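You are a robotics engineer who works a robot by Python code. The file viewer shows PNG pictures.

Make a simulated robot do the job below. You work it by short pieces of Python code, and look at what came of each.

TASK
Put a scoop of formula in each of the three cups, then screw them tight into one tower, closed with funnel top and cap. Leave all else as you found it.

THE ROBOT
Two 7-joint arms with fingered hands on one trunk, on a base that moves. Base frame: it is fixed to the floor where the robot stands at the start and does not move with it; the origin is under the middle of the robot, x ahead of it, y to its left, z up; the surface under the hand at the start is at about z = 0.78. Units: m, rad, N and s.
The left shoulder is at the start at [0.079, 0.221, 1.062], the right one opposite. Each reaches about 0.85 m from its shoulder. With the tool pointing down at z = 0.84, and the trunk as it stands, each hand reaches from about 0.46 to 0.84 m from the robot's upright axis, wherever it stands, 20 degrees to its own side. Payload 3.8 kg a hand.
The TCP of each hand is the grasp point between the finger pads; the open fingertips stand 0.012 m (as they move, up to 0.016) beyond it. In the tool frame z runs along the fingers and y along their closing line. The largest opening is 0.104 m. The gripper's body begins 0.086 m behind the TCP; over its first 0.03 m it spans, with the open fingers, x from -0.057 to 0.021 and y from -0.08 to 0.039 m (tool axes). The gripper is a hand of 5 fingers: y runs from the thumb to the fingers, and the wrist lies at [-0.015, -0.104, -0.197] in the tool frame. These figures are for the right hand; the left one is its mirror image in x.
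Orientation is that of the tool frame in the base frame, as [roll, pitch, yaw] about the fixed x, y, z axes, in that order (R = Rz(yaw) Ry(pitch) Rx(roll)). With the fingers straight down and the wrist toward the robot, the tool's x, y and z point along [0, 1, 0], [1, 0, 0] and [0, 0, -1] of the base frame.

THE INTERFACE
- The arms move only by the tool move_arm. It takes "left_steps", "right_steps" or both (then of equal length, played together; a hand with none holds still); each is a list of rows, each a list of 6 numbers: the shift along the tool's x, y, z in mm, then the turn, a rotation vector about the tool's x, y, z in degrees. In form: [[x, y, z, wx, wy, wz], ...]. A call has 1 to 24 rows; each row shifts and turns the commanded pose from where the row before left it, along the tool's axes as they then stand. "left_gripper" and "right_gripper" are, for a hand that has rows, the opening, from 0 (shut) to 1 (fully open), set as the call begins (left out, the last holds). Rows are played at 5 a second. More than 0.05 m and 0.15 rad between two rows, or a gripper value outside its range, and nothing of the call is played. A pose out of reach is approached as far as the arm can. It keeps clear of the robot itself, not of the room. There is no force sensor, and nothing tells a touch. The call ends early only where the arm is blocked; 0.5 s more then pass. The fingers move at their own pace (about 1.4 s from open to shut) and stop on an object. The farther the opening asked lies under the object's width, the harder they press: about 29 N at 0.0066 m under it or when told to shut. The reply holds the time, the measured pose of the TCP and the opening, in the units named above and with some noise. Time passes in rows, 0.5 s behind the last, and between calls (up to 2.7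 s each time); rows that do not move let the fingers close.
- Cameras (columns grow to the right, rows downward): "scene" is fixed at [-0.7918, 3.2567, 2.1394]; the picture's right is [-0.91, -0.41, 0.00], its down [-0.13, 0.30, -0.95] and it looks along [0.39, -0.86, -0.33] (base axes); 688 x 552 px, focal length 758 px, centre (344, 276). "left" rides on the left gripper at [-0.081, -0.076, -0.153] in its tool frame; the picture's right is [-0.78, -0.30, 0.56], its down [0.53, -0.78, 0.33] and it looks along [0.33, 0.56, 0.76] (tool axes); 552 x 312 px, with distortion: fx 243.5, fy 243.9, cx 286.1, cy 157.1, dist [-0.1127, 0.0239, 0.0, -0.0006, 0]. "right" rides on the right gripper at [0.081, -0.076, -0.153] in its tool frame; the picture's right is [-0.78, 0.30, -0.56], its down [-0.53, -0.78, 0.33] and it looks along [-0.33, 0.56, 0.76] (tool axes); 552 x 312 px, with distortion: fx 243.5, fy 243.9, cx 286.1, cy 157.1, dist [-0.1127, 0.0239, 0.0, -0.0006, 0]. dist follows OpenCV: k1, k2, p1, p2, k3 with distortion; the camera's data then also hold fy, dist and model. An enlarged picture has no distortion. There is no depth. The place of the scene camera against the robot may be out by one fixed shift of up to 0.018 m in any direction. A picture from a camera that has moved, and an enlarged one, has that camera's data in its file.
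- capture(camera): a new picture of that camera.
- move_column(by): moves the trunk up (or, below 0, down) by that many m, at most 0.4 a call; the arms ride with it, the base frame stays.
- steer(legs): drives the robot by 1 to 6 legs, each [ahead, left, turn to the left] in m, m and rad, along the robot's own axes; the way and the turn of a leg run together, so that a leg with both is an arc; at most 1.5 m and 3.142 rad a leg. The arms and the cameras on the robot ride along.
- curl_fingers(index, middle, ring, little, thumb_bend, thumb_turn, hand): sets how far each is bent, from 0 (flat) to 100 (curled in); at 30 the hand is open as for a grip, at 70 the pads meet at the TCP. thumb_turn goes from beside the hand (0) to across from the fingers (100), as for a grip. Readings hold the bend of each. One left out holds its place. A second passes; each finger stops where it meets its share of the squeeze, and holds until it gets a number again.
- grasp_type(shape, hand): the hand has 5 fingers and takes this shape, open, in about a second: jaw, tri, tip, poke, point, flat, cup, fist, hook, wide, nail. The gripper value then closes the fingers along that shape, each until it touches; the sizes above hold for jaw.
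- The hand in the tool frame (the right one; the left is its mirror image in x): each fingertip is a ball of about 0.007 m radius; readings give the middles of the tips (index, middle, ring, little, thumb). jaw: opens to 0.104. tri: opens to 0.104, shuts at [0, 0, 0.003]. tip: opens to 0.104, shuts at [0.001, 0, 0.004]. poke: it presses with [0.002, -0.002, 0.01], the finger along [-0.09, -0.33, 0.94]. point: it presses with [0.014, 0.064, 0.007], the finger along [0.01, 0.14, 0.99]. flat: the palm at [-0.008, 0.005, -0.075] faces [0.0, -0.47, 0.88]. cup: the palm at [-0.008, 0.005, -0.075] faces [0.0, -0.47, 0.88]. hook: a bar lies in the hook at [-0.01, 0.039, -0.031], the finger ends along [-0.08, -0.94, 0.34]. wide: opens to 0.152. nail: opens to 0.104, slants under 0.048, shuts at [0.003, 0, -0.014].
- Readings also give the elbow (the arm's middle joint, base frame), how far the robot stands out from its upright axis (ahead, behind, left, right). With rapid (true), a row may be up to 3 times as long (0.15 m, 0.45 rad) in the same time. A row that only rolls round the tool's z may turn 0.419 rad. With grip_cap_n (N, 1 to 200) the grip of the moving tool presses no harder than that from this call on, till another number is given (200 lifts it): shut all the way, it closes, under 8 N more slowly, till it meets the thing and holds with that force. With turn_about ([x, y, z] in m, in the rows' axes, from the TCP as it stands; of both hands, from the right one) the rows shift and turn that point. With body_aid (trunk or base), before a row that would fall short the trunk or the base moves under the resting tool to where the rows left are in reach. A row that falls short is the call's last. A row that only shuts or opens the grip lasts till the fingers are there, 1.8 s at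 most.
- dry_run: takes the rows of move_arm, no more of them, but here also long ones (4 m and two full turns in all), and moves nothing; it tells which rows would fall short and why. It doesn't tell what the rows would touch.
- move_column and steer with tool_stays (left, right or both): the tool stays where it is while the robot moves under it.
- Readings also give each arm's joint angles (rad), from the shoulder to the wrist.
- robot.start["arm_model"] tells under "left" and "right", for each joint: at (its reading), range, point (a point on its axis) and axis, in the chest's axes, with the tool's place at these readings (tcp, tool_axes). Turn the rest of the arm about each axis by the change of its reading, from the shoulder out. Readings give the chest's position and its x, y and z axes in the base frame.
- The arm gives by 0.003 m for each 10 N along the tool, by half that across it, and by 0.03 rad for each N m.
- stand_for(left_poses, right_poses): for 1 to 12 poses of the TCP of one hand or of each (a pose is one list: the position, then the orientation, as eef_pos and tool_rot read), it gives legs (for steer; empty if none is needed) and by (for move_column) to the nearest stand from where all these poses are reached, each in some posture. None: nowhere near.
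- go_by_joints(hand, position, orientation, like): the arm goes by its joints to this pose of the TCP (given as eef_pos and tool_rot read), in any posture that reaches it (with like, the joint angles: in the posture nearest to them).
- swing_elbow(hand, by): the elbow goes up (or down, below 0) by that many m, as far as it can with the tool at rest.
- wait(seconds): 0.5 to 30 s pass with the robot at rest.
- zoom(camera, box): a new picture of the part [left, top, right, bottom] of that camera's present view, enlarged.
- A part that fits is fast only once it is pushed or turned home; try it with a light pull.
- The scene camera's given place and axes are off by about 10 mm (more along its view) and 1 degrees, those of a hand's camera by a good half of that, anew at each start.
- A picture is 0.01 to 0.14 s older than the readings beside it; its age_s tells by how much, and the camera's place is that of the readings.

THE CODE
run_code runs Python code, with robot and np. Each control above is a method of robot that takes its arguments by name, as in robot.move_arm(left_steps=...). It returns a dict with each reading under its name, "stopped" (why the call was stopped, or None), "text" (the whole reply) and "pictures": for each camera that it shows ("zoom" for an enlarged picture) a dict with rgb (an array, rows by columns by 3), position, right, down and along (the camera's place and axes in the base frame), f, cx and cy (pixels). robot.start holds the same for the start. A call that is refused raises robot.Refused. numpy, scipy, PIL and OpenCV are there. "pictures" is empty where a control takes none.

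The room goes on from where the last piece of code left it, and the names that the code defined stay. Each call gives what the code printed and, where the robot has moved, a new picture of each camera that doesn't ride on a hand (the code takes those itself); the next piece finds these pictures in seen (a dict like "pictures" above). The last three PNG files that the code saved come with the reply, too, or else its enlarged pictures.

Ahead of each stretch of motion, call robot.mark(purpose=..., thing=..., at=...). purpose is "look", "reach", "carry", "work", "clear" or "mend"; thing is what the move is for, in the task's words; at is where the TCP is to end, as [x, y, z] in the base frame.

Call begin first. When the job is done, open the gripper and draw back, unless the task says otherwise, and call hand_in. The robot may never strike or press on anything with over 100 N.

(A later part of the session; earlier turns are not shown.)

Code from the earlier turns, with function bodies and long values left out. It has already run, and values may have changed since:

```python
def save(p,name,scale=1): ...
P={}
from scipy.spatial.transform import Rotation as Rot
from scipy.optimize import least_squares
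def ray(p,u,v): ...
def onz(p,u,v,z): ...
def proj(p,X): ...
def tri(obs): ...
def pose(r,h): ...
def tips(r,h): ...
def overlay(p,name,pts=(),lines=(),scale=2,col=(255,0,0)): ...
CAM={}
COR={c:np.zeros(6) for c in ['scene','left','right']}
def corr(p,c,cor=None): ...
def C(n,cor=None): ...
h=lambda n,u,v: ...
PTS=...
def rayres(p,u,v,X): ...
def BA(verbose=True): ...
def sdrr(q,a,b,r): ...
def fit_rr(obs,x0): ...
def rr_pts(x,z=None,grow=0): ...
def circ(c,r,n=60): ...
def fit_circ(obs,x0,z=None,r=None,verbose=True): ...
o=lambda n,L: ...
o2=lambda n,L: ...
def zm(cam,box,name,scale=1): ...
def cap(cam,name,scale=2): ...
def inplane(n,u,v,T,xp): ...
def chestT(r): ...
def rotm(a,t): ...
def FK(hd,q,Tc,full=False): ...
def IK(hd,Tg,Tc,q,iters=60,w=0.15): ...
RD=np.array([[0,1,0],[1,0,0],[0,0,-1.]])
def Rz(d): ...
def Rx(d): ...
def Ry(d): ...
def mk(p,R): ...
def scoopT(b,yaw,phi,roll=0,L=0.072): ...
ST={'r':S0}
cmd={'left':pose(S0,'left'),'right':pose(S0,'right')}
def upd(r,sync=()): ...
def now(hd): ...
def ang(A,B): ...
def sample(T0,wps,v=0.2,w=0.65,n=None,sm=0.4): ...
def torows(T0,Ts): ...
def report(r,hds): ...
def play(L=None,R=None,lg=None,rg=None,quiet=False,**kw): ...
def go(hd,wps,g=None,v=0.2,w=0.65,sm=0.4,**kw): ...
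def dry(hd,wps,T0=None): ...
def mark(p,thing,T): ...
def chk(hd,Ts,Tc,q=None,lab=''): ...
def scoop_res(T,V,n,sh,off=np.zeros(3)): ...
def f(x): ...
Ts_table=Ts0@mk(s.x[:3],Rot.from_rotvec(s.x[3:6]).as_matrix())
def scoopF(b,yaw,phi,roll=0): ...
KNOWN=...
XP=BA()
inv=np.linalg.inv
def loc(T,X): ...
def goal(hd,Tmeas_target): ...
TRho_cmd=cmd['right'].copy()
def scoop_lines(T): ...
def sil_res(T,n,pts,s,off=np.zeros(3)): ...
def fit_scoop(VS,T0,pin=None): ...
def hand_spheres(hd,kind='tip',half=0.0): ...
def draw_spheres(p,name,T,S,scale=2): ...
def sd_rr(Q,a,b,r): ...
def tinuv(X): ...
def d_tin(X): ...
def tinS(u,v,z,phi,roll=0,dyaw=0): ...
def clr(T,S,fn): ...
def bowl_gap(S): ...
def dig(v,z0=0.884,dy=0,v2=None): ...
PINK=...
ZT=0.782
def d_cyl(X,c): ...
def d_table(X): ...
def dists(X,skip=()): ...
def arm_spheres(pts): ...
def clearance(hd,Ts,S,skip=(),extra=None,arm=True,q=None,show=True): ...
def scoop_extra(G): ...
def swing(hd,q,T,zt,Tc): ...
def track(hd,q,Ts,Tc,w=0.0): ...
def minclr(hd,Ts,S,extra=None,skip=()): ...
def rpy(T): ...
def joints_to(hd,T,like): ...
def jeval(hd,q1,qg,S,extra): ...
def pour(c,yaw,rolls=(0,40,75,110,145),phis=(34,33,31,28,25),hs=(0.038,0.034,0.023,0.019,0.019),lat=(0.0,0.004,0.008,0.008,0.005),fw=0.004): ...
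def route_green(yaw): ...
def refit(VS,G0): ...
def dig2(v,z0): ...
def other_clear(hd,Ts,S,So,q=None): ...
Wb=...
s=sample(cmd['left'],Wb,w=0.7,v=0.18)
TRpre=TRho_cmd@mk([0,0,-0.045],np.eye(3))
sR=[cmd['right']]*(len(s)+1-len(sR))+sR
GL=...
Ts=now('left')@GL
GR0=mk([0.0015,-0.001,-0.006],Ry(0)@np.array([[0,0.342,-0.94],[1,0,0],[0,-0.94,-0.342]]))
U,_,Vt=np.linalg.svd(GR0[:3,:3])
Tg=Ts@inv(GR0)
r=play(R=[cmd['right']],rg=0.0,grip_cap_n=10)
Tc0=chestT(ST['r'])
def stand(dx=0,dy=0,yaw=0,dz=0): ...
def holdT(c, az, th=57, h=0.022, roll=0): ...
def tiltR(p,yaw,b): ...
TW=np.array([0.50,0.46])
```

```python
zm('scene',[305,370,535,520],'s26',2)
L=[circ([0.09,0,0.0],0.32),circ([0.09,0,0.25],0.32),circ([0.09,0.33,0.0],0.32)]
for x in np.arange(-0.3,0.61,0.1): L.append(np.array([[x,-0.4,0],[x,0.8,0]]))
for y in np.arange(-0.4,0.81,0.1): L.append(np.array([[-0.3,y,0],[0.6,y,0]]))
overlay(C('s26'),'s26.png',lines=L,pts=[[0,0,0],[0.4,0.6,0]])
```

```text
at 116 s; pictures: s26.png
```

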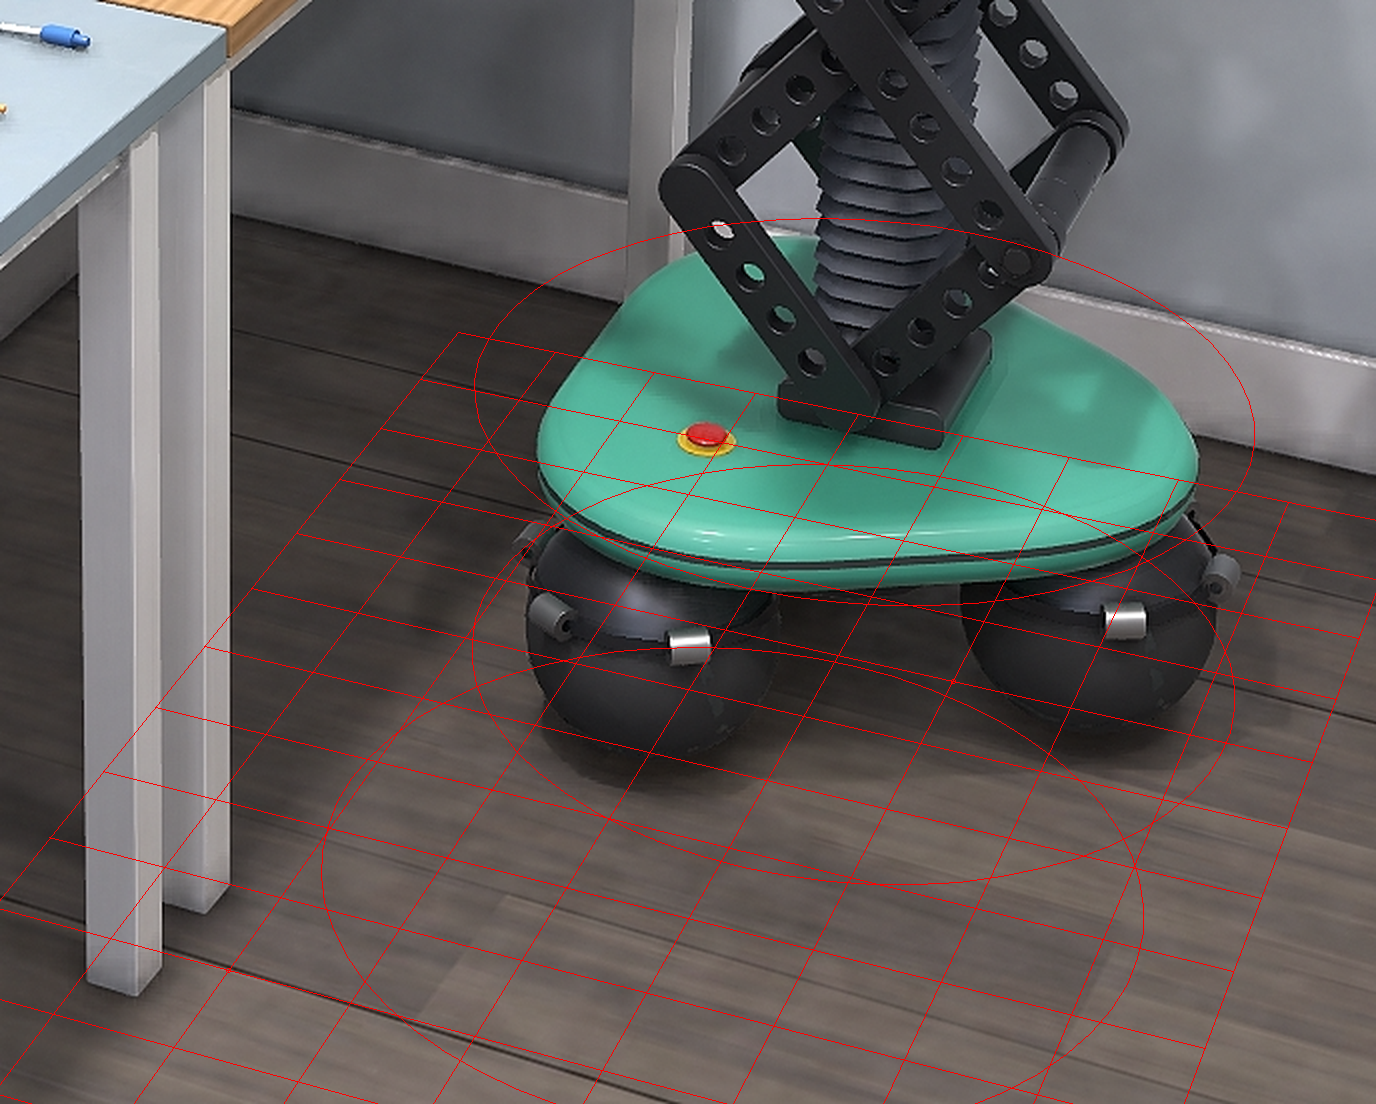

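```python
Tc=chestT(ST['r'])
Ts=fit_scoop({'r25':dict(rim=[(709,315),(735,252),(795,229),(870,257),(908,335),(885,402),(820,429),(745,395)],sil=[(690,365),(692,395)],j1=(732,255),j2=(708,309),s=2)},now('right')@GR0)
GRn=inv(now('right'))@Ts; print(GRn)
TRab=mk([0,0,0.028],np.eye(3))@Ts_table@inv(GRn); print(TRab)
TLw=holdT([0.49,0.30],-58,57,0.17)
WL=[(cmd['left']@mk([0,-0.003,-0.035],np.eye(3)),0.08),mk([0.49,0.21,1.04],holdT([0,0],-55,62,roll=-45)[:3,:3]),TLw]
sL=[cmd['left']]*2+sample(cmd['left'],WL,w=0.72)
WR=[mk(TRab[:3,3]+[-0.02,0.0,0.08],TRab[:3,:3]),(TRab,0.12)]
sR=[cmd['right']]*5+sample(cmd['right'],WR)
print(len(sL),len(sR))
clearance('left',sL[::2],hand_spheres('left','tip',0.02)); clearance('right',sR[::2],hand_spheres('right','tri',0.012),extra=np.c_[np.array([[0,0,-0.078],[0,0,-0.04],[0,-0.02,0]])@GRn[:3,:3].T+GRn[:3,3],[0.007,0.007,0.012]])
print(np.round(track('left',np.array(ST['r']['left_joint angles']),sL,Tc)[::3],2))
dry('left',WL); dry('right',WR)
```

```text
rms 0.35408910394267445 offs [-0.  0.  0.]
[[-0.0573  0.3604 -0.931  -0.0002]
 [ 0.9983  0.0312 -0.0493 -0.0012]
 [ 0.0112 -0.9323 -0.3616 -0.0054]
 [ 0.      0.      0.      1.    ]]
[[-0.0907  0.9951 -0.0399  0.7032]
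 [ 0.9958  0.091   0.0051 -0.0284]
 [ 0.0087 -0.0393 -0.9992  0.8358]
 [ 0.      0.      0.      1.    ]]
28 18
123:tin/h46 124:tin/h45 131:tin/h45 136:tin/h45 142:tin/h45 146:tin/h37 141:tin/h0 135:tin/h0 131:tin/h0 131:tin/h0 132:tin/h0 124:tin/h0 120:tin/h0 110:green/h37 | margin 0.00 err 0.091
113:tin/h12 113:tin/h12 113:tin/h12 107:tin/h12 71:tin/o79 47:tin/o79 52:tin/o79 45:funnel/o79 30:table/o79 | margin 0.58 err 0.000
[[ 0.06  0.88 -0.53  2.01  0.51  0.55  0.38  1.05  0.  ]
 [ 0.    0.93 -0.49  2.04  0.53  0.57  0.38  1.06  0.  ]
 [-0.25  0.93 -0.3   2.17  0.74  0.48  0.33  1.06  0.  ]
 [-0.48  0.58 -0.05  2.34  1.01  0.08  0.19  1.02  0.  ]
 [-0.5  -0.1   0.12  2.5   0.75 -0.58  0.33  0.98  0.  ]
 [-0.39 -0.38  0.17  2.51  0.39 -1.05  0.69  0.98  0.08]
 [-0.15 -0.4   0.24  2.51  0.17 -1.53  1.05  0.97  0.08]
 [ 0.   -0.36  0.4   2.51  0.21 -1.76  1.11  0.96  0.03]
 [-0.15 -0.26  0.59  2.41  0.63 -1.41  0.63  0.96  0.  ]
 [-0.2  -0.17  0.68  2.24  0.93 -1.25  0.25  0.96  0.  ]]
left dry: left hand would fall short: row 2, 3 (row 2: joint 4 at its end (1 is at the shoulder); short by 0.053 m and 1.1 rad; another posture of the arm reaches the last pose; with body_aid the robot looks for a place from which the rows are in reach)
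left fingertips at the last pose, as now bent (base frame): [[0.495, 0.299, 0.952], [0.46, 0.345, 0.977], [0.45, 0.357, 0.967], [0.444, 0.365, 0.959], [0.487, 0.296, 0.951]]
right dry: every row is in reach
right fingertips at the last pose, as now bent (base frame): [[0.716, -0.019, 0.83], [0.721, -0.035, 0.831], [0.7, -0.055, 0.891], [0.701, -0.067, 0.898], [0.679, -0.031, 0.834]]
at 116 s; pictures: scene
```

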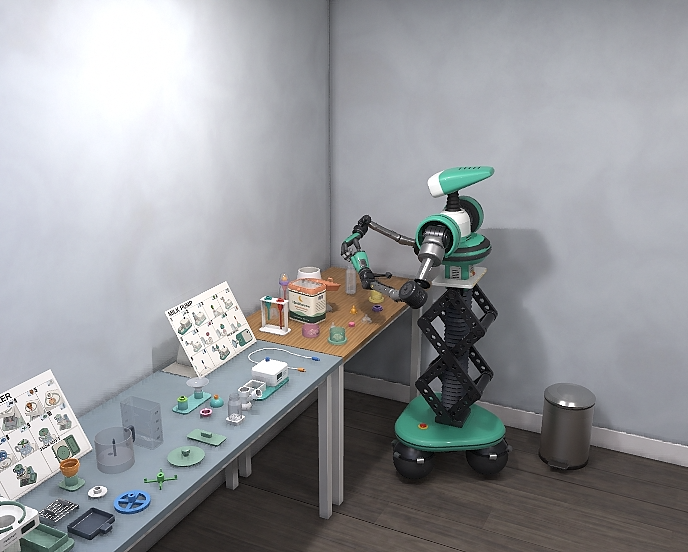

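```python
TLw=holdT([0.51,0.31],-62,60,0.15)
WL=[(cmd['left']@mk([0,-0.003,-0.03],np.eye(3)),0.08),TLw]
sL=[cmd['left']]*2+sample(cmd['left'],WL,w=0.7)
clearance('left',sL[::2],hand_spheres('left','tip',0.03))
print(np.round(track('left',np.array(ST['r']['left_joint angles']),sL,Tc)[::3],2),len(sL))
dry('left',WL)
```

```text
117:tin/h45 118:tin/h45 121:tin/h45 116:tin/h45 116:tin/h45 94:tin/h0 84:tin/h0 91:tin/h0 79:green/h37 | margin 0.15 err 0.000
[[ 0.06  0.88 -0.53  2.01  0.51  0.55  0.38  1.05  0.  ]
 [ 0.01  0.93 -0.5   2.03  0.53  0.57  0.38  1.06  0.  ]
 [-0.24  1.02 -0.31  2.1   0.73  0.54  0.41  1.08  0.  ]
 [-0.52  1.07 -0.07  2.15  1.01  0.41  0.5   1.11  0.  ]
 [-0.75  1.1   0.18  2.14  1.24  0.21  0.65  1.13  0.  ]
 [-0.96  1.22  0.38  2.07  1.39  0.07  0.88  1.17  0.  ]] 17
left dry: every row is in reach
left fingertips at the last pose, as now bent (base frame): [[0.515, 0.309, 0.932], [0.483, 0.358, 0.954], [0.474, 0.37, 0.943], [0.468, 0.378, 0.935], [0.507, 0.306, 0.931]]
at 116 s; pictures: scene
```

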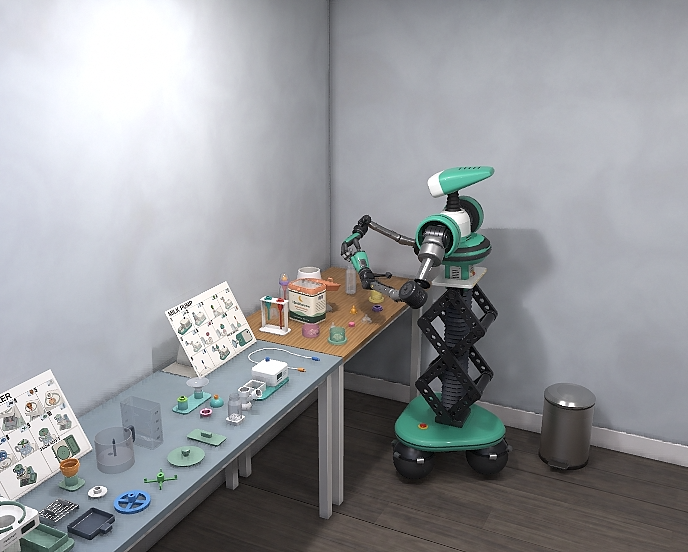

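```python
Tc2=stand(0,0.33,0)
for pk,az,hh_ in [([0.51,0.31],-62,0.15),([0.545,0.27],-50,0.14),([0.55,0.29],-40,0.13),([0.55,0.25],-35,0.13)]:
    TLw=holdT(pk,az,60,hh_); WL=[(cmd['left']@mk([0,-0.003,-0.03],np.eye(3)),0.08),TLw]
    s_=sample(cmd['left'],WL,w=0.2,v=0.05); q1=track('left',np.array(ST['r']['left_joint angles']),s_,Tc)[-1]
    T2=mk([0,0.33,0],np.eye(3))@TLw
    Tp=holdT(PINK,-45); W2=[Tp@mk([0,0,-0.07],np.eye(3)),Tp]
    q2=track('left',q1[:7],sample(T2,W2,w=0.2,v=0.05),Tc2)[-1]; q3=track('left',q2[:7],sample(Tp,[holdT(TW,-70)],w=0.2,v=0.05),Tc2)[-1]
    print(pk,az,'clr',round(minclr('left',s_[::3],hand_spheres('left','tip',0.05)),3),np.round(q1,2),np.round(q2,2),np.round(q3,2),sep='\n  ')
```

```text
[0.51, 0.31]
  -62
  clr
  0.07
  [-1.    1.25  0.42  2.06  1.38  0.06  0.94  1.18  0.  ]
  [-0.08 -0.22 -0.01  1.62 -0.08 -0.36  1.05  0.96  0.  ]
  [-0.3   0.62 -0.33  1.88  0.58 -0.2   1.03  1.01  0.  ]
[0.545, 0.27]
  -50
  clr
  0.042
  [-0.34  0.14  0.31  2.13  0.75 -0.71  0.7   0.97  0.  ]
  [-0.08 -0.35  0.11  1.62  0.11 -0.37  0.71  0.97  0.  ]
  [-0.36  0.45 -0.19  1.88  0.89 -0.31  0.58  0.99  0.  ]
[0.55, 0.29]
  -40
  clr
  0.046
  [-0.27 -0.17  0.41  2.14  0.58 -0.75  0.59  0.96  0.  ]
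  [-0.07 -0.4   0.16  1.62  0.18 -0.37  0.57  0.97  0.  ]
  [-0.38  0.32 -0.1   1.88  0.98 -0.41  0.38  0.98  0.  ]
[0.55, 0.25]
  -35
  clr
  0.045
  [-0.28 -0.4   0.34  2.19  0.35 -0.68  0.58  0.98  0.  ]
  [-0.07 -0.4   0.16  1.62  0.18 -0.37  0.57  0.97  0.  ]
  [-0.38  0.32 -0.1   1.88  0.98 -0.41  0.38  0.98  0.  ]
at 116 s; pictures: none, as the robot has not moved
```

```python
TLw=holdT([0.528,0.295],-57,60,0.145)
WL=[(cmd['left']@mk([0,-0.003,-0.03],np.eye(3)),0.08),TLw]
sL=[cmd['left']]*2+sample(cmd['left'],WL,w=0.7)
print(minclr('left',sL,hand_spheres('left','tip',0.052))); dry('left',WL)
mark('carry','scoop',TRab)
r=play(L=sL,R=sR,lg=0.6)
cap('left','l27'); zm('right',[150,130,330,260],'r27',2); zm('scene',[325,270,365,310],'s27',1)
```

```text
0.05474749963508526
left dry: every row is in reach
left fingertips at the last pose, as now bent (base frame): [[0.533, 0.294, 0.927], [0.496, 0.34, 0.949], [0.487, 0.351, 0.938], [0.48, 0.359, 0.93], [0.525, 0.291, 0.926]]
left t 122.0 pos [0.5284 0.2951 0.9266] err mm [ 0.4  0.1 -0.4] rot err [-0.1 -0.   0.2] w 0.0604 q [-0.5   0.57  0.31  2.09  1.09 -0.5   0.75] elb [0.01 0.39 1.02]
right t 122.0 pos [ 0.7012 -0.0289  0.8356] err mm [-2.  -0.5 -0.2] rot err [0.  0.5 0.2] w 0.0203 q [ 0.84  0.14 -0.86  1.11  0.31 -1.1   0.64] elb [ 0.34 -0.24  1.05]
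at 122 s; pictures: scene, l27.png, r27.png, s27.png
```

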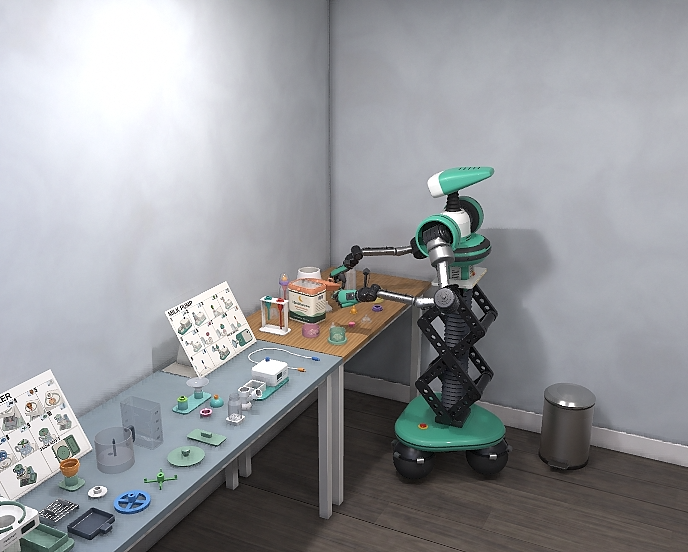

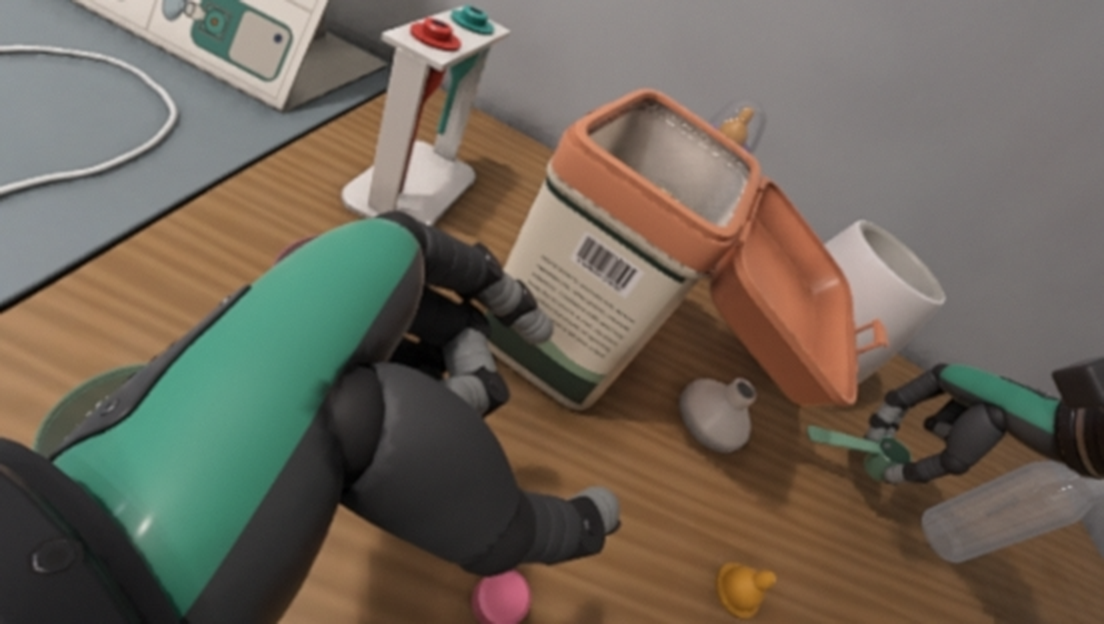

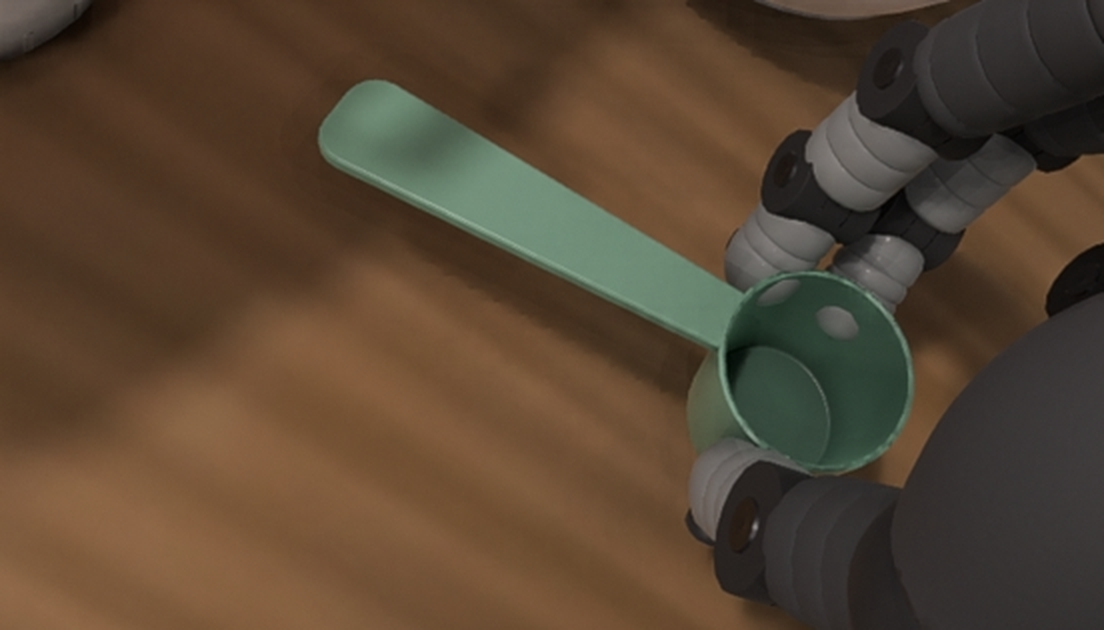

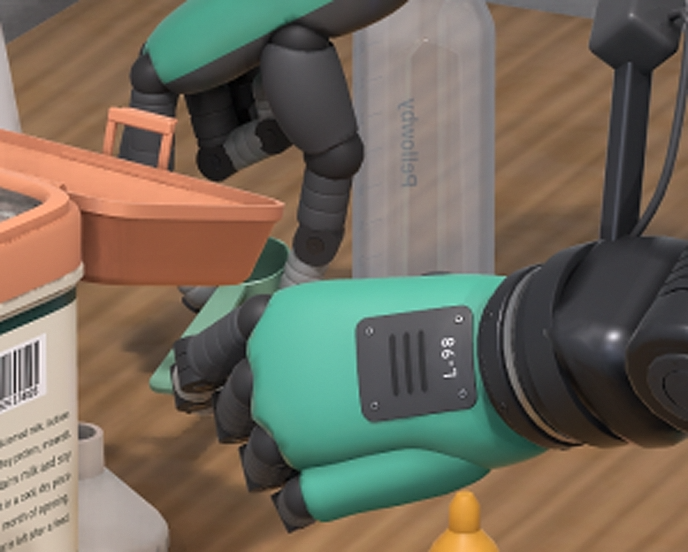

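```python
zm('left',[395,195,480,255],'l27a',2)
Ts=fit_scoop({'r27':dict(rim=[(720,360),(745,294),(805,270),(880,302),(914,378),(892,445),(830,472),(755,437)],bot=[(765,346),(805,368),(830,420),(824,458)],sil=[(687,410),(694,445)],hend=(340,104),j1=(745,293),j2=(720,344),s=2)},now('right')@GRn)
GRn=inv(now('right'))@Ts; print(GRn)
Tdn=mk([0,0,0.0],np.eye(3))@Ts_table@inv(GRn); print(Tdn)
mark('carry','scoop',Tdn)
r=go('right',[goal('right',Tdn)],v=0.05)
Tup=cmd['right'].copy(); Tup[2,3]+=0.06; Tup[1,3]-=0.005
TRw=mk([0.488,0.138,0.925],Rz(62)@RD)
WR=[(Tup,0.1),mk([0.62,0.0,0.93],Rz(20)@RD),TRw]
sR=[cmd['right']]*3+sample(cmd['right'],WR)
clearance('right',sR[::2],hand_spheres('right','tri',0.045)); other_clear('right',sR[::2],hand_spheres('right','tri',0.045),hand_spheres('left','tip',0.03)); dry('right',WR)
```

```text
rms 0.5440736434041404 offs [ 0.  0. -0.]
[[-0.0856  0.288  -0.9538 -0.0007]
 [ 0.9962  0.009  -0.0867 -0.0015]
 [-0.0164 -0.9576 -0.2877 -0.0062]
 [ 0.      0.      0.      1.    ]]
[[-0.1227  0.9903 -0.0647  0.7032]
 [ 0.9903  0.1179 -0.0739 -0.0283]
 [-0.0655 -0.0731 -0.9952  0.8068]
 [ 0.      0.      0.      1.    ]]
right t 123.5 pos [ 0.7055 -0.0291  0.8063] err mm [ 0.4 -1.4 -0.6] rot err [-0.1  0.4  0.2] w 0.0203 q [ 0.87  0.08 -0.9   0.96  0.28 -1.05  0.6 ] elb [ 0.34 -0.22  1.05]
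9:table/h0 9:table/h0 18:warmer/h3 24:warmer/h3 65:warmer/h12 55:tin/h0 25:tin/h0 56:tin/h12 74:tin/h38 | margin 0.47 err 0.000
other: 221(78,45) 221(78,45) 227(78,45) 237(78,45) 239(78,45) 241(78,45) 171(1,45) 100(0,45) 70(0,45)
right dry: every row is in reach
right fingertips at the last pose, as now bent (base frame): [[0.486, 0.154, 0.921], [0.504, 0.148, 0.921], [0.508, 0.122, 0.991], [0.518, 0.115, 0.996], [0.478, 0.119, 0.922]]
at 124 s; pictures: scene, l27a.png
```

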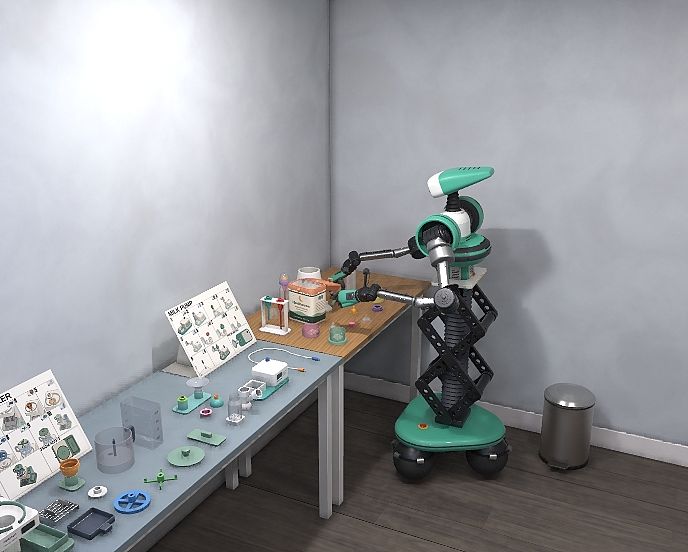

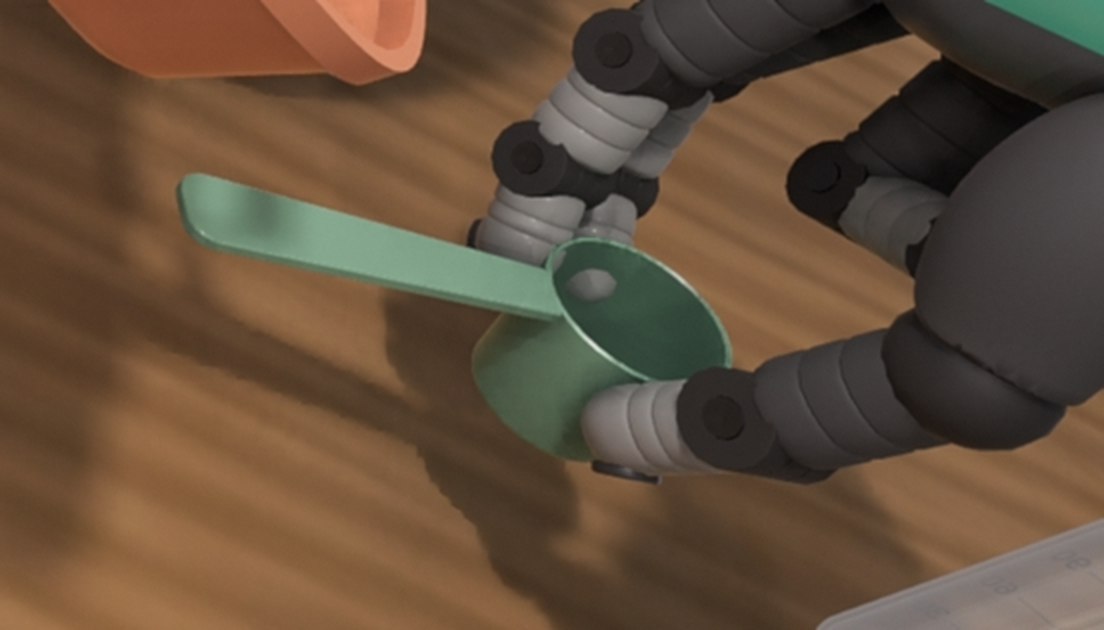

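```python
mark('clear','scoop',TRw)
sR=[cmd['right']]*2+sample(cmd['right'],WR)
r=play(R=sR,rg=0.6)
cap('right','r28'); zm('left',[395,195,480,255],'l28a',2); overlay(C('l28a'),'l28a.png',lines=scoop_lines(Ts_table))
zm('scene',[300,265,400,350],'s28',1)
```

```text
right t 128.4 pos [0.4888 0.1369 0.9238] err mm [ 0.8 -1.1 -1.2] rot err [-0.2  0.1 -0.2] w 0.0625 q [ 0.78  0.19 -1.07  1.76  0.68 -1.27  0.13] elb [ 0.32 -0.25  1.03]
at 128 s; pictures: scene, r28.png, l28a.png, s28.png
```

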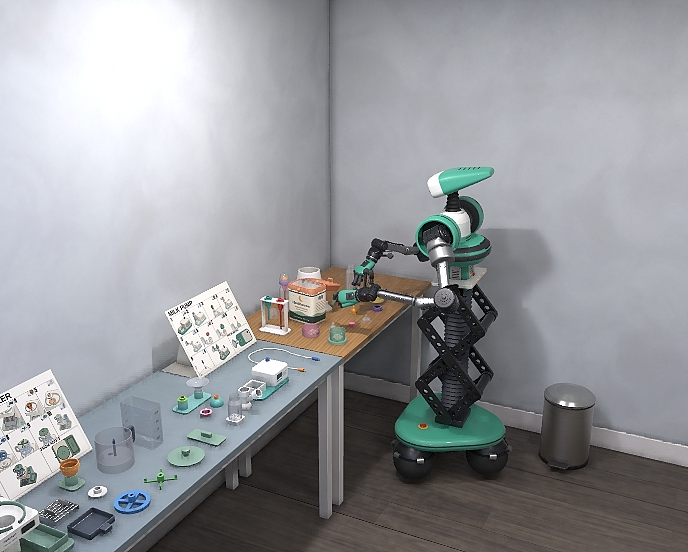

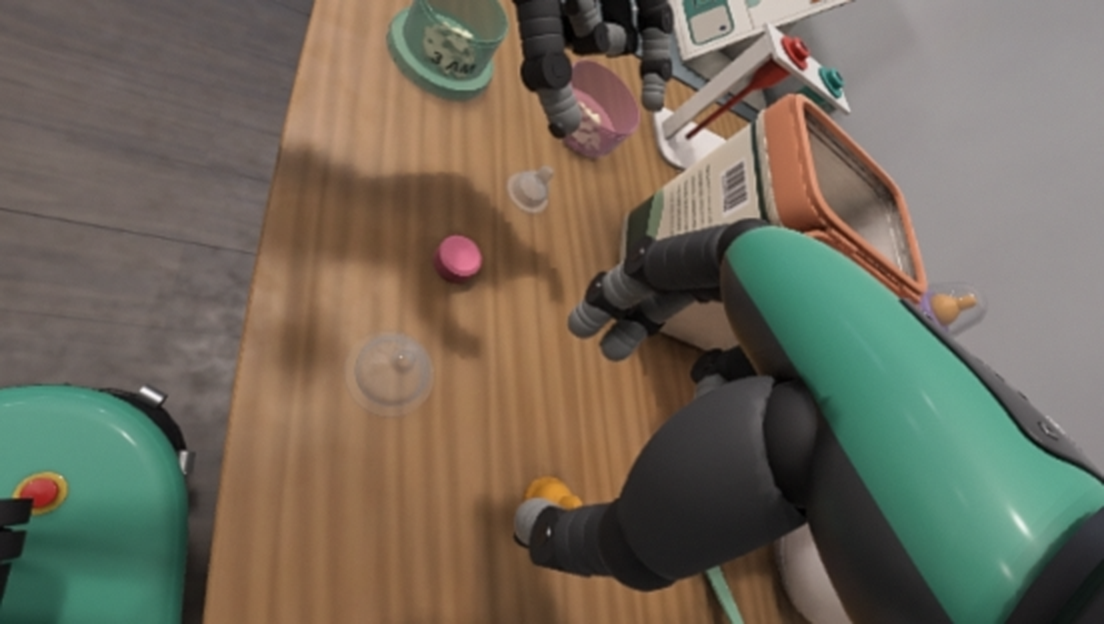

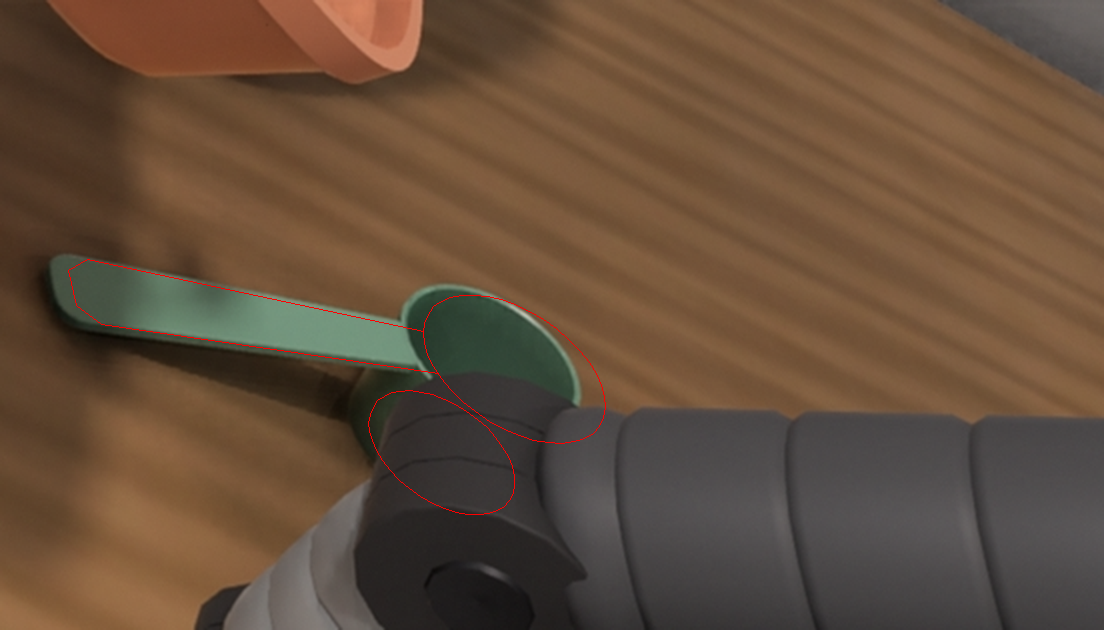

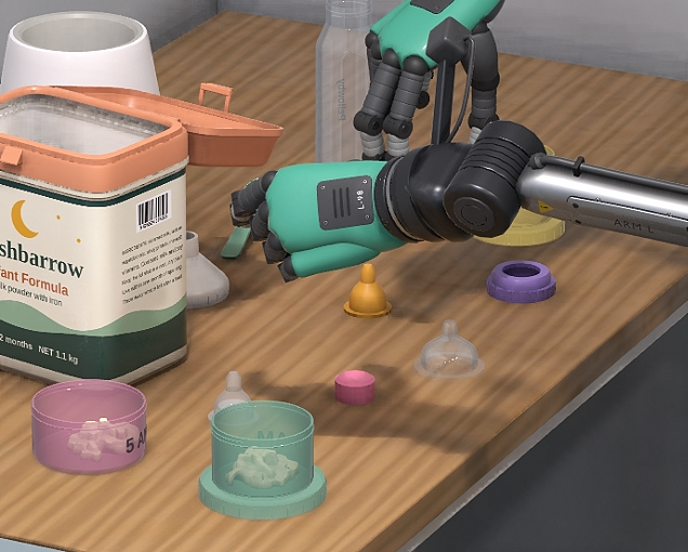

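```python
mark('reach','green cup',[0.488,0.448,0.925])
cL,cR=cmd['left'].copy(),cmd['right'].copy()
r=upd(robot.steer(legs=[[0,0.31,0]]),['left','right']); print(r['text'])
cap('right','r29'); cap('left','l29')
print(P['r29']['position'],(now('right')@[0.081,-0.076,-0.153,1])[:3])
```

```text
t: 131.0
left_eef_pos: [0.528, 0.5959, 0.9282]
left_tool_rot: [3.139, 1.05, 2.142]
left_width: 0.0604
left_shape: tip
left_bend: [46.0, 93.0, 95.0, 96.0, 46.0, 100.0]
left_fingertips: [[0.0004, 0.0383, 0.0042], [0.0082, -0.0027, -0.0478], [0.0246, -0.007, -0.0545], [0.0365, -0.008, -0.0604], [-0.0002, -0.0391, 0.0031]]
left_joint angles: [-0.503, 0.572, 0.307, 2.096, 1.086, -0.501, 0.749]
left_elbow: [0.0153, 0.689, 1.022]
right_eef_pos: [0.4894, 0.4385, 0.924]
right_tool_rot: [-3.14, 0.0, 2.655]
right_width: 0.0625
right_shape: tri
right_bend: [46.0, 46.0, 95.0, 96.0, 46.0, 99.0]
right_fingertips: [[0.0091, 0.0384, 0.003], [-0.0088, 0.0378, 0.0038], [-0.0258, -0.0064, -0.0559], [-0.0364, -0.0091, -0.0615], [0.0, -0.0392, 0.0028]]
right_joint angles: [0.784, 0.19, -1.07, 1.761, 0.688, -1.271, 0.12]
right_elbow: [0.323, 0.0529, 1.0351]
trunk travel left (down, up): [-0.315, 0.142]
robot x, y, heading: [0.0944, 0.3081, -0.0]
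stands out: [0.481, 0.363, 0.451, 0.316]
chest position: [0.0775, 0.3019, 1.2445]
chest axes: [[0.9985, -0.0016, -0.0544], [0.0016, 1.0, 0.0015], [0.0544, -0.0016, 0.9985]]
[0.3816 0.4092 1.0779] [0.3824 0.4094 1.0771]
at 131 s; pictures: scene, r29.png, l29.png
```

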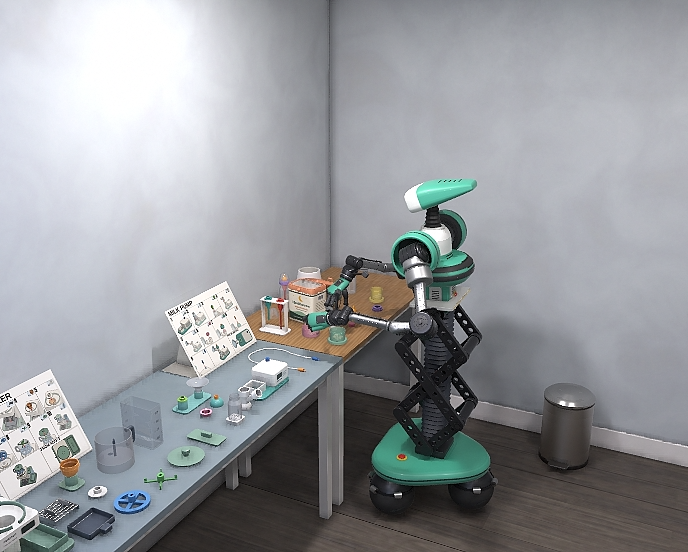

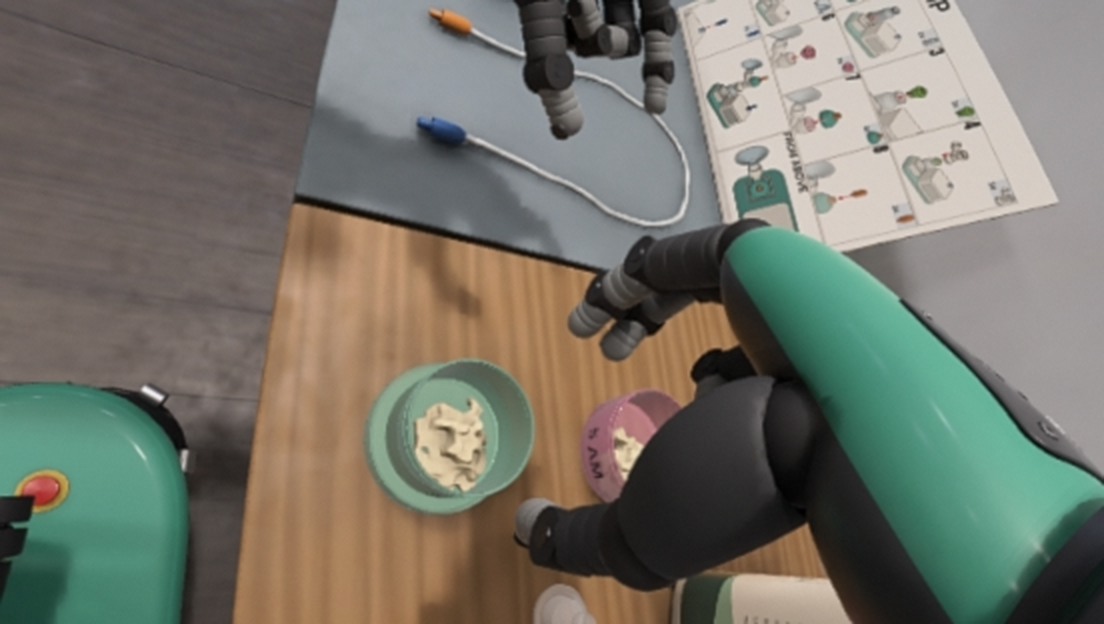

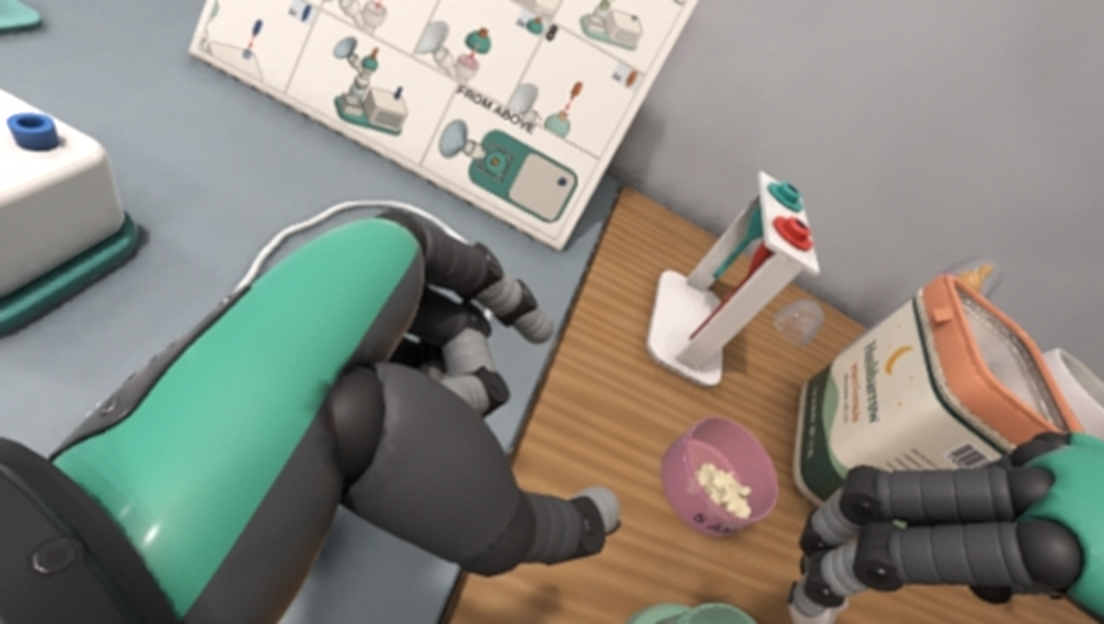

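```python
zm('right',[175,170,290,268],'r29a',2); zm('left',[318,200,402,275],'l29a',2); zm('left',[315,75,420,200],'l29b',1)
```

```text
at 131 s; pictures: r29a.png, l29a.png, l29b.png
```

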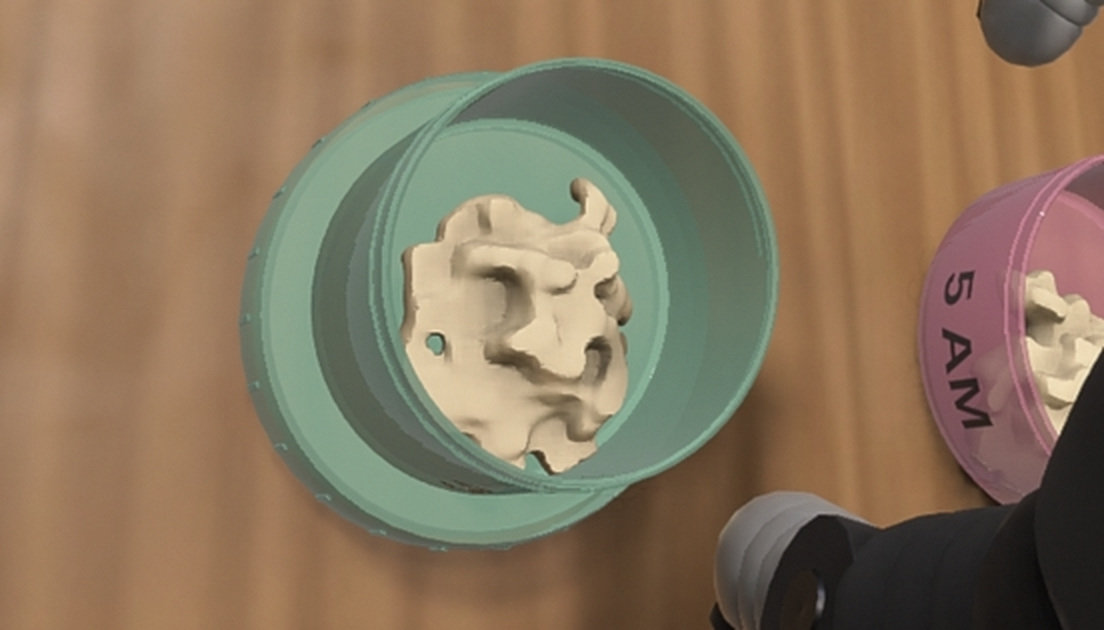

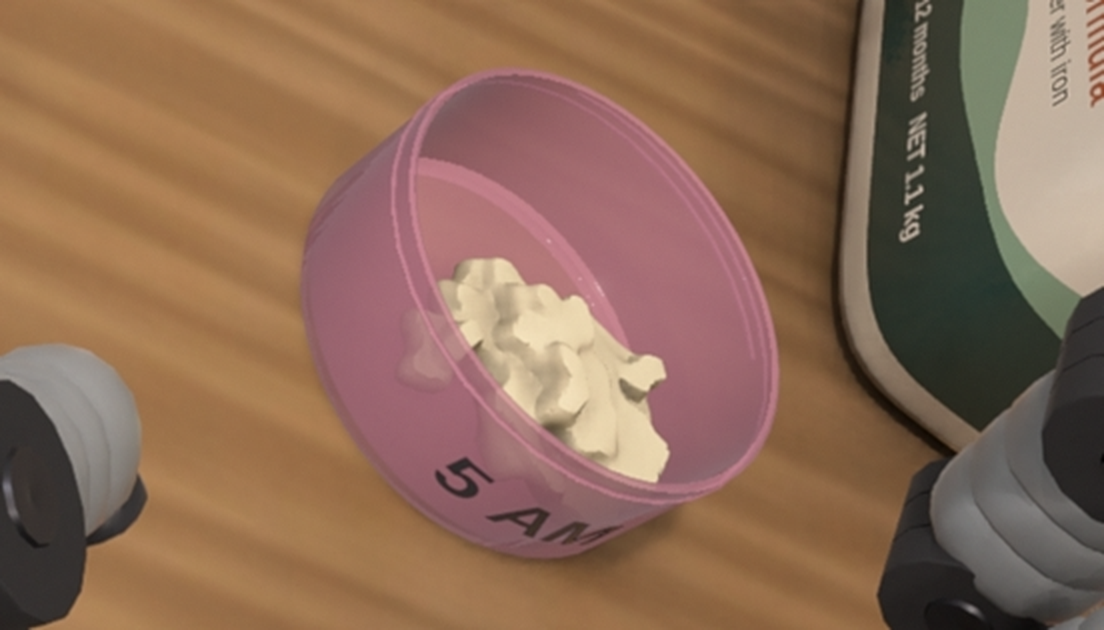

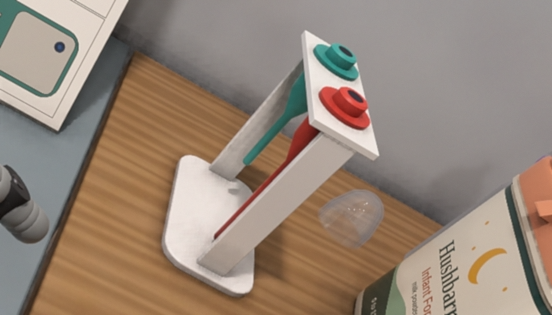

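```python
CIR={
'pink':([0.628,0.433,0.823,0.040],o('s_pink',[(206,210),(489,210),(348,154),(348,263),(250,249),(450,247),(260,167),(440,169)])+o2('l1c',[(87,310),(120,180),(200,100),(275,82),(360,110),(410,185),(425,280),(390,400),(320,470),(240,492),(150,462),(100,390)])
  +o2('l11a',[(424,575),(450,530),(620,420),(730,397),(790,402),(820,432),(800,475),(720,540),(600,595),(500,613),(440,602)])+o2('l12b',[(269,300),(285,235),(340,192),(400,183),(480,194),(600,250),(700,345),(748,460),(730,530),(680,568),(620,574)])
  +o2('l29a',[(500,68),(570,83),(650,140),(730,235),(776,350),(765,440),(720,485),(660,494),(560,460),(470,355),(412,220),(415,130),(450,85)])),
'green':([0.488,0.448,0.836,0.035],o('s_green',[(217,193),(470,193),(343,143),(343,241),(260,229),(430,228),(260,157),(425,156)])+o('z8',[(222,69),(260,80),(295,125),(305,175),(292,225),(180,85),(155,115)])
  +o2('l12a',[(286,330),(310,240),(390,186),(470,200),(560,280),(615,380),(630,480),(590,570),(510,603),(420,575),(330,470)])+o2('r29a',[(580,58),(680,92),(755,175),(778,280),(755,380),(690,457),(580,485),(480,455),(408,380),(382,280),(410,165),(490,85)])
  +o2('l16',[(440,535),(470,490),(680,395),(750,386),(790,405),(770,445),(690,505),(580,550),(490,565)])+o2('l17a',[(355,290),(375,240),(430,221),(520,245),(610,315),(662,420),(650,475),(600,500),(380,370)])),
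'yellow':([0.523,-0.108,0.842,0.03],o('z6',[(415,240),(400,200),(370,176),(330,168),(290,178),(240,215),(212,270),(207,305),(413,290)])+o2('s4',[(883,805),(915,777),(990,766),(1065,777),(1101,806),(1065,835),(990,846),(915,834)])
  +o2('l22',[(487,497),(510,455),(660,372),(730,362),(772,385),(755,425),(690,478),(600,520),(530,530)])+o2('l23a',[(383,285),(398,248),(450,234),(530,255),(610,312),(655,390),(645,440),(600,457),(430,375)])),
'gsk':([0.488,0.448,0.782,0.043],o2('r29a',[(242,320),(265,430),(340,518),(440,548),(260,220)])+o2('l12a',[(600,63),(720,106),(800,215),(820,320)])+o2('l17a',[(570,36),(690,69),(790,160),(825,260)])+o('s_green',[(343,437),(240,421),(450,419)])),
}
PTS['rack'].append(('l29b',310,122)); PTS['cap'].append(h('r24',352,251)); PTS['cap'].append(h('r25',357,246)); PTS['teat'].append(h('r25',652,492)); PTS['gteat'].append(h('r25',427,37)); PTS['spout'].append(h('r24',893,253)); PTS['spout'].append(h('l27',742,391))
PTS['cap'].append(h('r28',459,256)); PTS['teat'].append(h('l27',770,578))
for k in ['hend4']: PTS.pop(k,None)
def circ_res(p,u,v,c):
    o_,d=ray(p,u,v); q=o_+d*(c[2]-o_[2])/d[2]; e=np.array([q[0]-c[0],q[1]-c[1],0]); nr=np.linalg.norm(e); e/=nr
    m=np.cross(np.array([-e[1],e[0],0]),d); m/=np.linalg.norm(m); return (nr-c[3])*abs(m@e)
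def BA2():
    names=list(PTS); X0=[XP.get(k,tri([(C(n),u,v) for n,u,v in PTS[k]])[0]) for k in names]; cn=list(CIR)
    pics=sorted({n for k in names for n,_,_ in PTS[k]}|{n for k in cn for n,_,_ in CIR[k][1]}|{k[1][0] for k in KNOWN})
    gid={}; grp={}
    for n in pics:
        if CAM[n]!='scene': key=(CAM[n],)+tuple(np.round(P[n]['position'],3)); grp[n]=gid.setdefault(key,len(gid))
    nP,nC,nG=len(names),len(cn),len(gid)
    base={n:(np.array(P[n]['position']),np.linalg.svd(np.stack([P[n]['right'],P[n]['down'],P[n]['along']],1))) for n in pics}
    base={n:(p_,s_[0]@s_[2]) for n,(p_,s_) in base.items()}
    def camray(n,u,v): return base[n][1].T@ray(P[n],u,v)[1]
    po=[(i,n,camray(n,u,v)) for i,k in enumerate(names) for n,u,v in PTS[k]]; co=[(i,n,camray(n,u,v)) for i,k in enumerate(cn) for n,u,v in CIR[k][1]]; ko=[(X,n,camray(n,u,v),s) for X,(n,u,v),s in KNOWN]
    x0=np.concatenate([COR['scene'],COR['left'],COR['right']]+X0+[CIR[k][0] for k in cn]+[np.zeros(6*nG)]); ci={'scene':0,'left':6,'right':12}
    def f(x):
        Xs=x[18:18+3*nP].reshape(-1,3); Cs=x[18+3*nP:18+3*nP+4*nC].reshape(-1,4); G=x[18+3*nP+4*nC:].reshape(-1,6)
        Rc={c:Rot.from_rotvec(x[i+3:i+6]).as_matrix() for c,i in ci.items()}; RG=Rot.from_rotvec(G[:,3:]).as_matrix(); cam={}
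        for n in pics:
            p_,R_=base[n]; i=ci[CAM[n]]; p_=p_+R_@x[i:i+3]; R_=R_@Rc[CAM[n]]
            if n in grp: p_=p_+G[grp[n],:3]; R_=RG[grp[n]]@R_
            cam[n]=(p_,R_)
        r=[x[:3]/.012,x[3:6]/.012,x[6:9]/.006,x[9:12]/.008,x[12:15]/.006,x[15:18]/.008,(G[:,:3]/0.0008).ravel(),(G[:,3:]/0.002).ravel(),(Cs[3,:2]-Cs[1,:2])/0.0002]
        for i,n,dc in po:
            p_,R_=cam[n]; d=R_@dc; e=Xs[i]-p_; r.append((e-d*(e@d))/0.0007)
        for X,n,dc,s in ko:
            p_,R_=cam[n]; d=R_@dc; e=X-p_; r.append((e-d*(e@d))/s/1.3)
        rr=[]
        for i,n,dc in co:
            p_,R_=cam[n]; d=R_@dc; c=Cs[i]; q=p_+d*(c[2]-p_[2])/d[2]; ex,ey=q[0]-c[0],q[1]-c[1]; nr=np.hypot(ex,ey); dr=(d[0]*ex+d[1]*ey)/nr
            rr.append((nr-c[3])*abs(d[2])/np.hypot(d[2],dr)/0.0005)
        r.append(rr); return np.concatenate(r)
    s=least_squares(f,x0,loss='soft_l1',x_scale=0.01,max_nfev=25); x=s.x
    COR['scene'],COR['left'],COR['right']=x[:6],x[6:12],x[12:18]; print(COR)
    for i,k in enumerate(names): XP[k]=x[18+3*i:21+3*i]
    Cs=x[18+3*nP:18+3*nP+4*nC].reshape(-1,4); G=x[18+3*nP+4*nC:].reshape(-1,6)
    for k,c in zip(cn,Cs): print(k,c); CIR[k]=(list(c),CIR[k][1])
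    print({k:XP[k] for k in ['cap','spout','teat','gteat','rack','hend']}); print('circle rms',np.sqrt(np.mean(s.fun[-len(co):]**2))*0.5)
    seen_=set()
    for n in grp:
        if grp[n] not in seen_: seen_.add(grp[n]); print(n,np.round(G[grp[n],:3]*1000,1),np.round(np.degrees(G[grp[n],3:]),2),end='; ')
BA2()
```

```text
{'scene': array([-0.0034,  0.0067, -0.0316,  0.0062,  0.0066,  0.0003]), 'left': array([ 0.0011, -0.0008,  0.006 , -0.0053,  0.0185, -0.001 ]), 'right': array([-0.0011, -0.0017,  0.0109, -0.003 , -0.004 , -0.0047])}
pink [0.628  0.4332 0.8198 0.0403]
green [0.4878 0.4481 0.8348 0.035 ]
yellow [ 0.5217 -0.1083  0.8422  0.0305]
gsk [0.4878 0.4482 0.7805 0.0442]
{'cap': array([0.4988, 0.2621, 0.7945]), 'spout': array([0.7003, 0.1242, 0.8258]), 'teat': array([0.5585, 0.0996, 0.8154]), 'gteat': array([0.5621, 0.335 , 0.8157]), 'rack': array([0.7353, 0.4391, 0.9308]), 'hend': array([0.6982, 0.0471, 0.783 ])}
circle rms 0.39953016778678796
l0 [-0.4  0.4  0.1] [0.12 0.   0.03]; l1 [ 0.9  0.3 -1.6] [-0.03  0.02  0.22]; l11a [-0.5 -0.2 -0.9] [-0.    0.06 -0.01]; l12a [-0.2 -0.8  0.1] [-0.1  -0.01 -0.04]; l16 [ 0.1 -0.3 -0.6] [-0.    0.05 -0.02]; l17a [-0.3 -0.2  0.7] [-0.01  0.02 -0.03]; l22 [-0.1  0.2 -0.3] [0.05 0.02 0.01]; l23a [-0.3  0.2 -0.1] [ 0.03  0.01 -0.02]; l27 [0.8 0.  0.4] [-0.02 -0.18  0.02]; l29a [0.1 0.  0.3] [ 0.02 -0.11 -0.03]; l4a [-0.3 -0.5  0.1] [ 0.    0.   -0.05]; r0 [-1.  -0.3 -0.4] [-0.06  0.18  0.06]; r1a [ 1.  -0.2  0.1] [-0.02 -0.06  0.  ]; r2 [-0.3  0.   0.3] [-0.01  0.01  0.02]; r24 [0.3 0.2 0.2] [ 0.1  -0.01 -0.16]; r25 [-0.5  0.3  0.1] [0.05 0.05 0.05]; r28 [ 0.6 -0.1  0.1] [-0.01 -0.06 -0.03]; r29a [-0.2  0.2  0.4] [ 0.01 -0.01  0.01]; r3 [ 0.2 -0.   0.1] [ 0.   -0.01 -0.01]; r4a [-0.6  0.3 -0.2] [-0.04  0.09  0.02];
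at 131 s; pictures: none, as the robot has not moved
```

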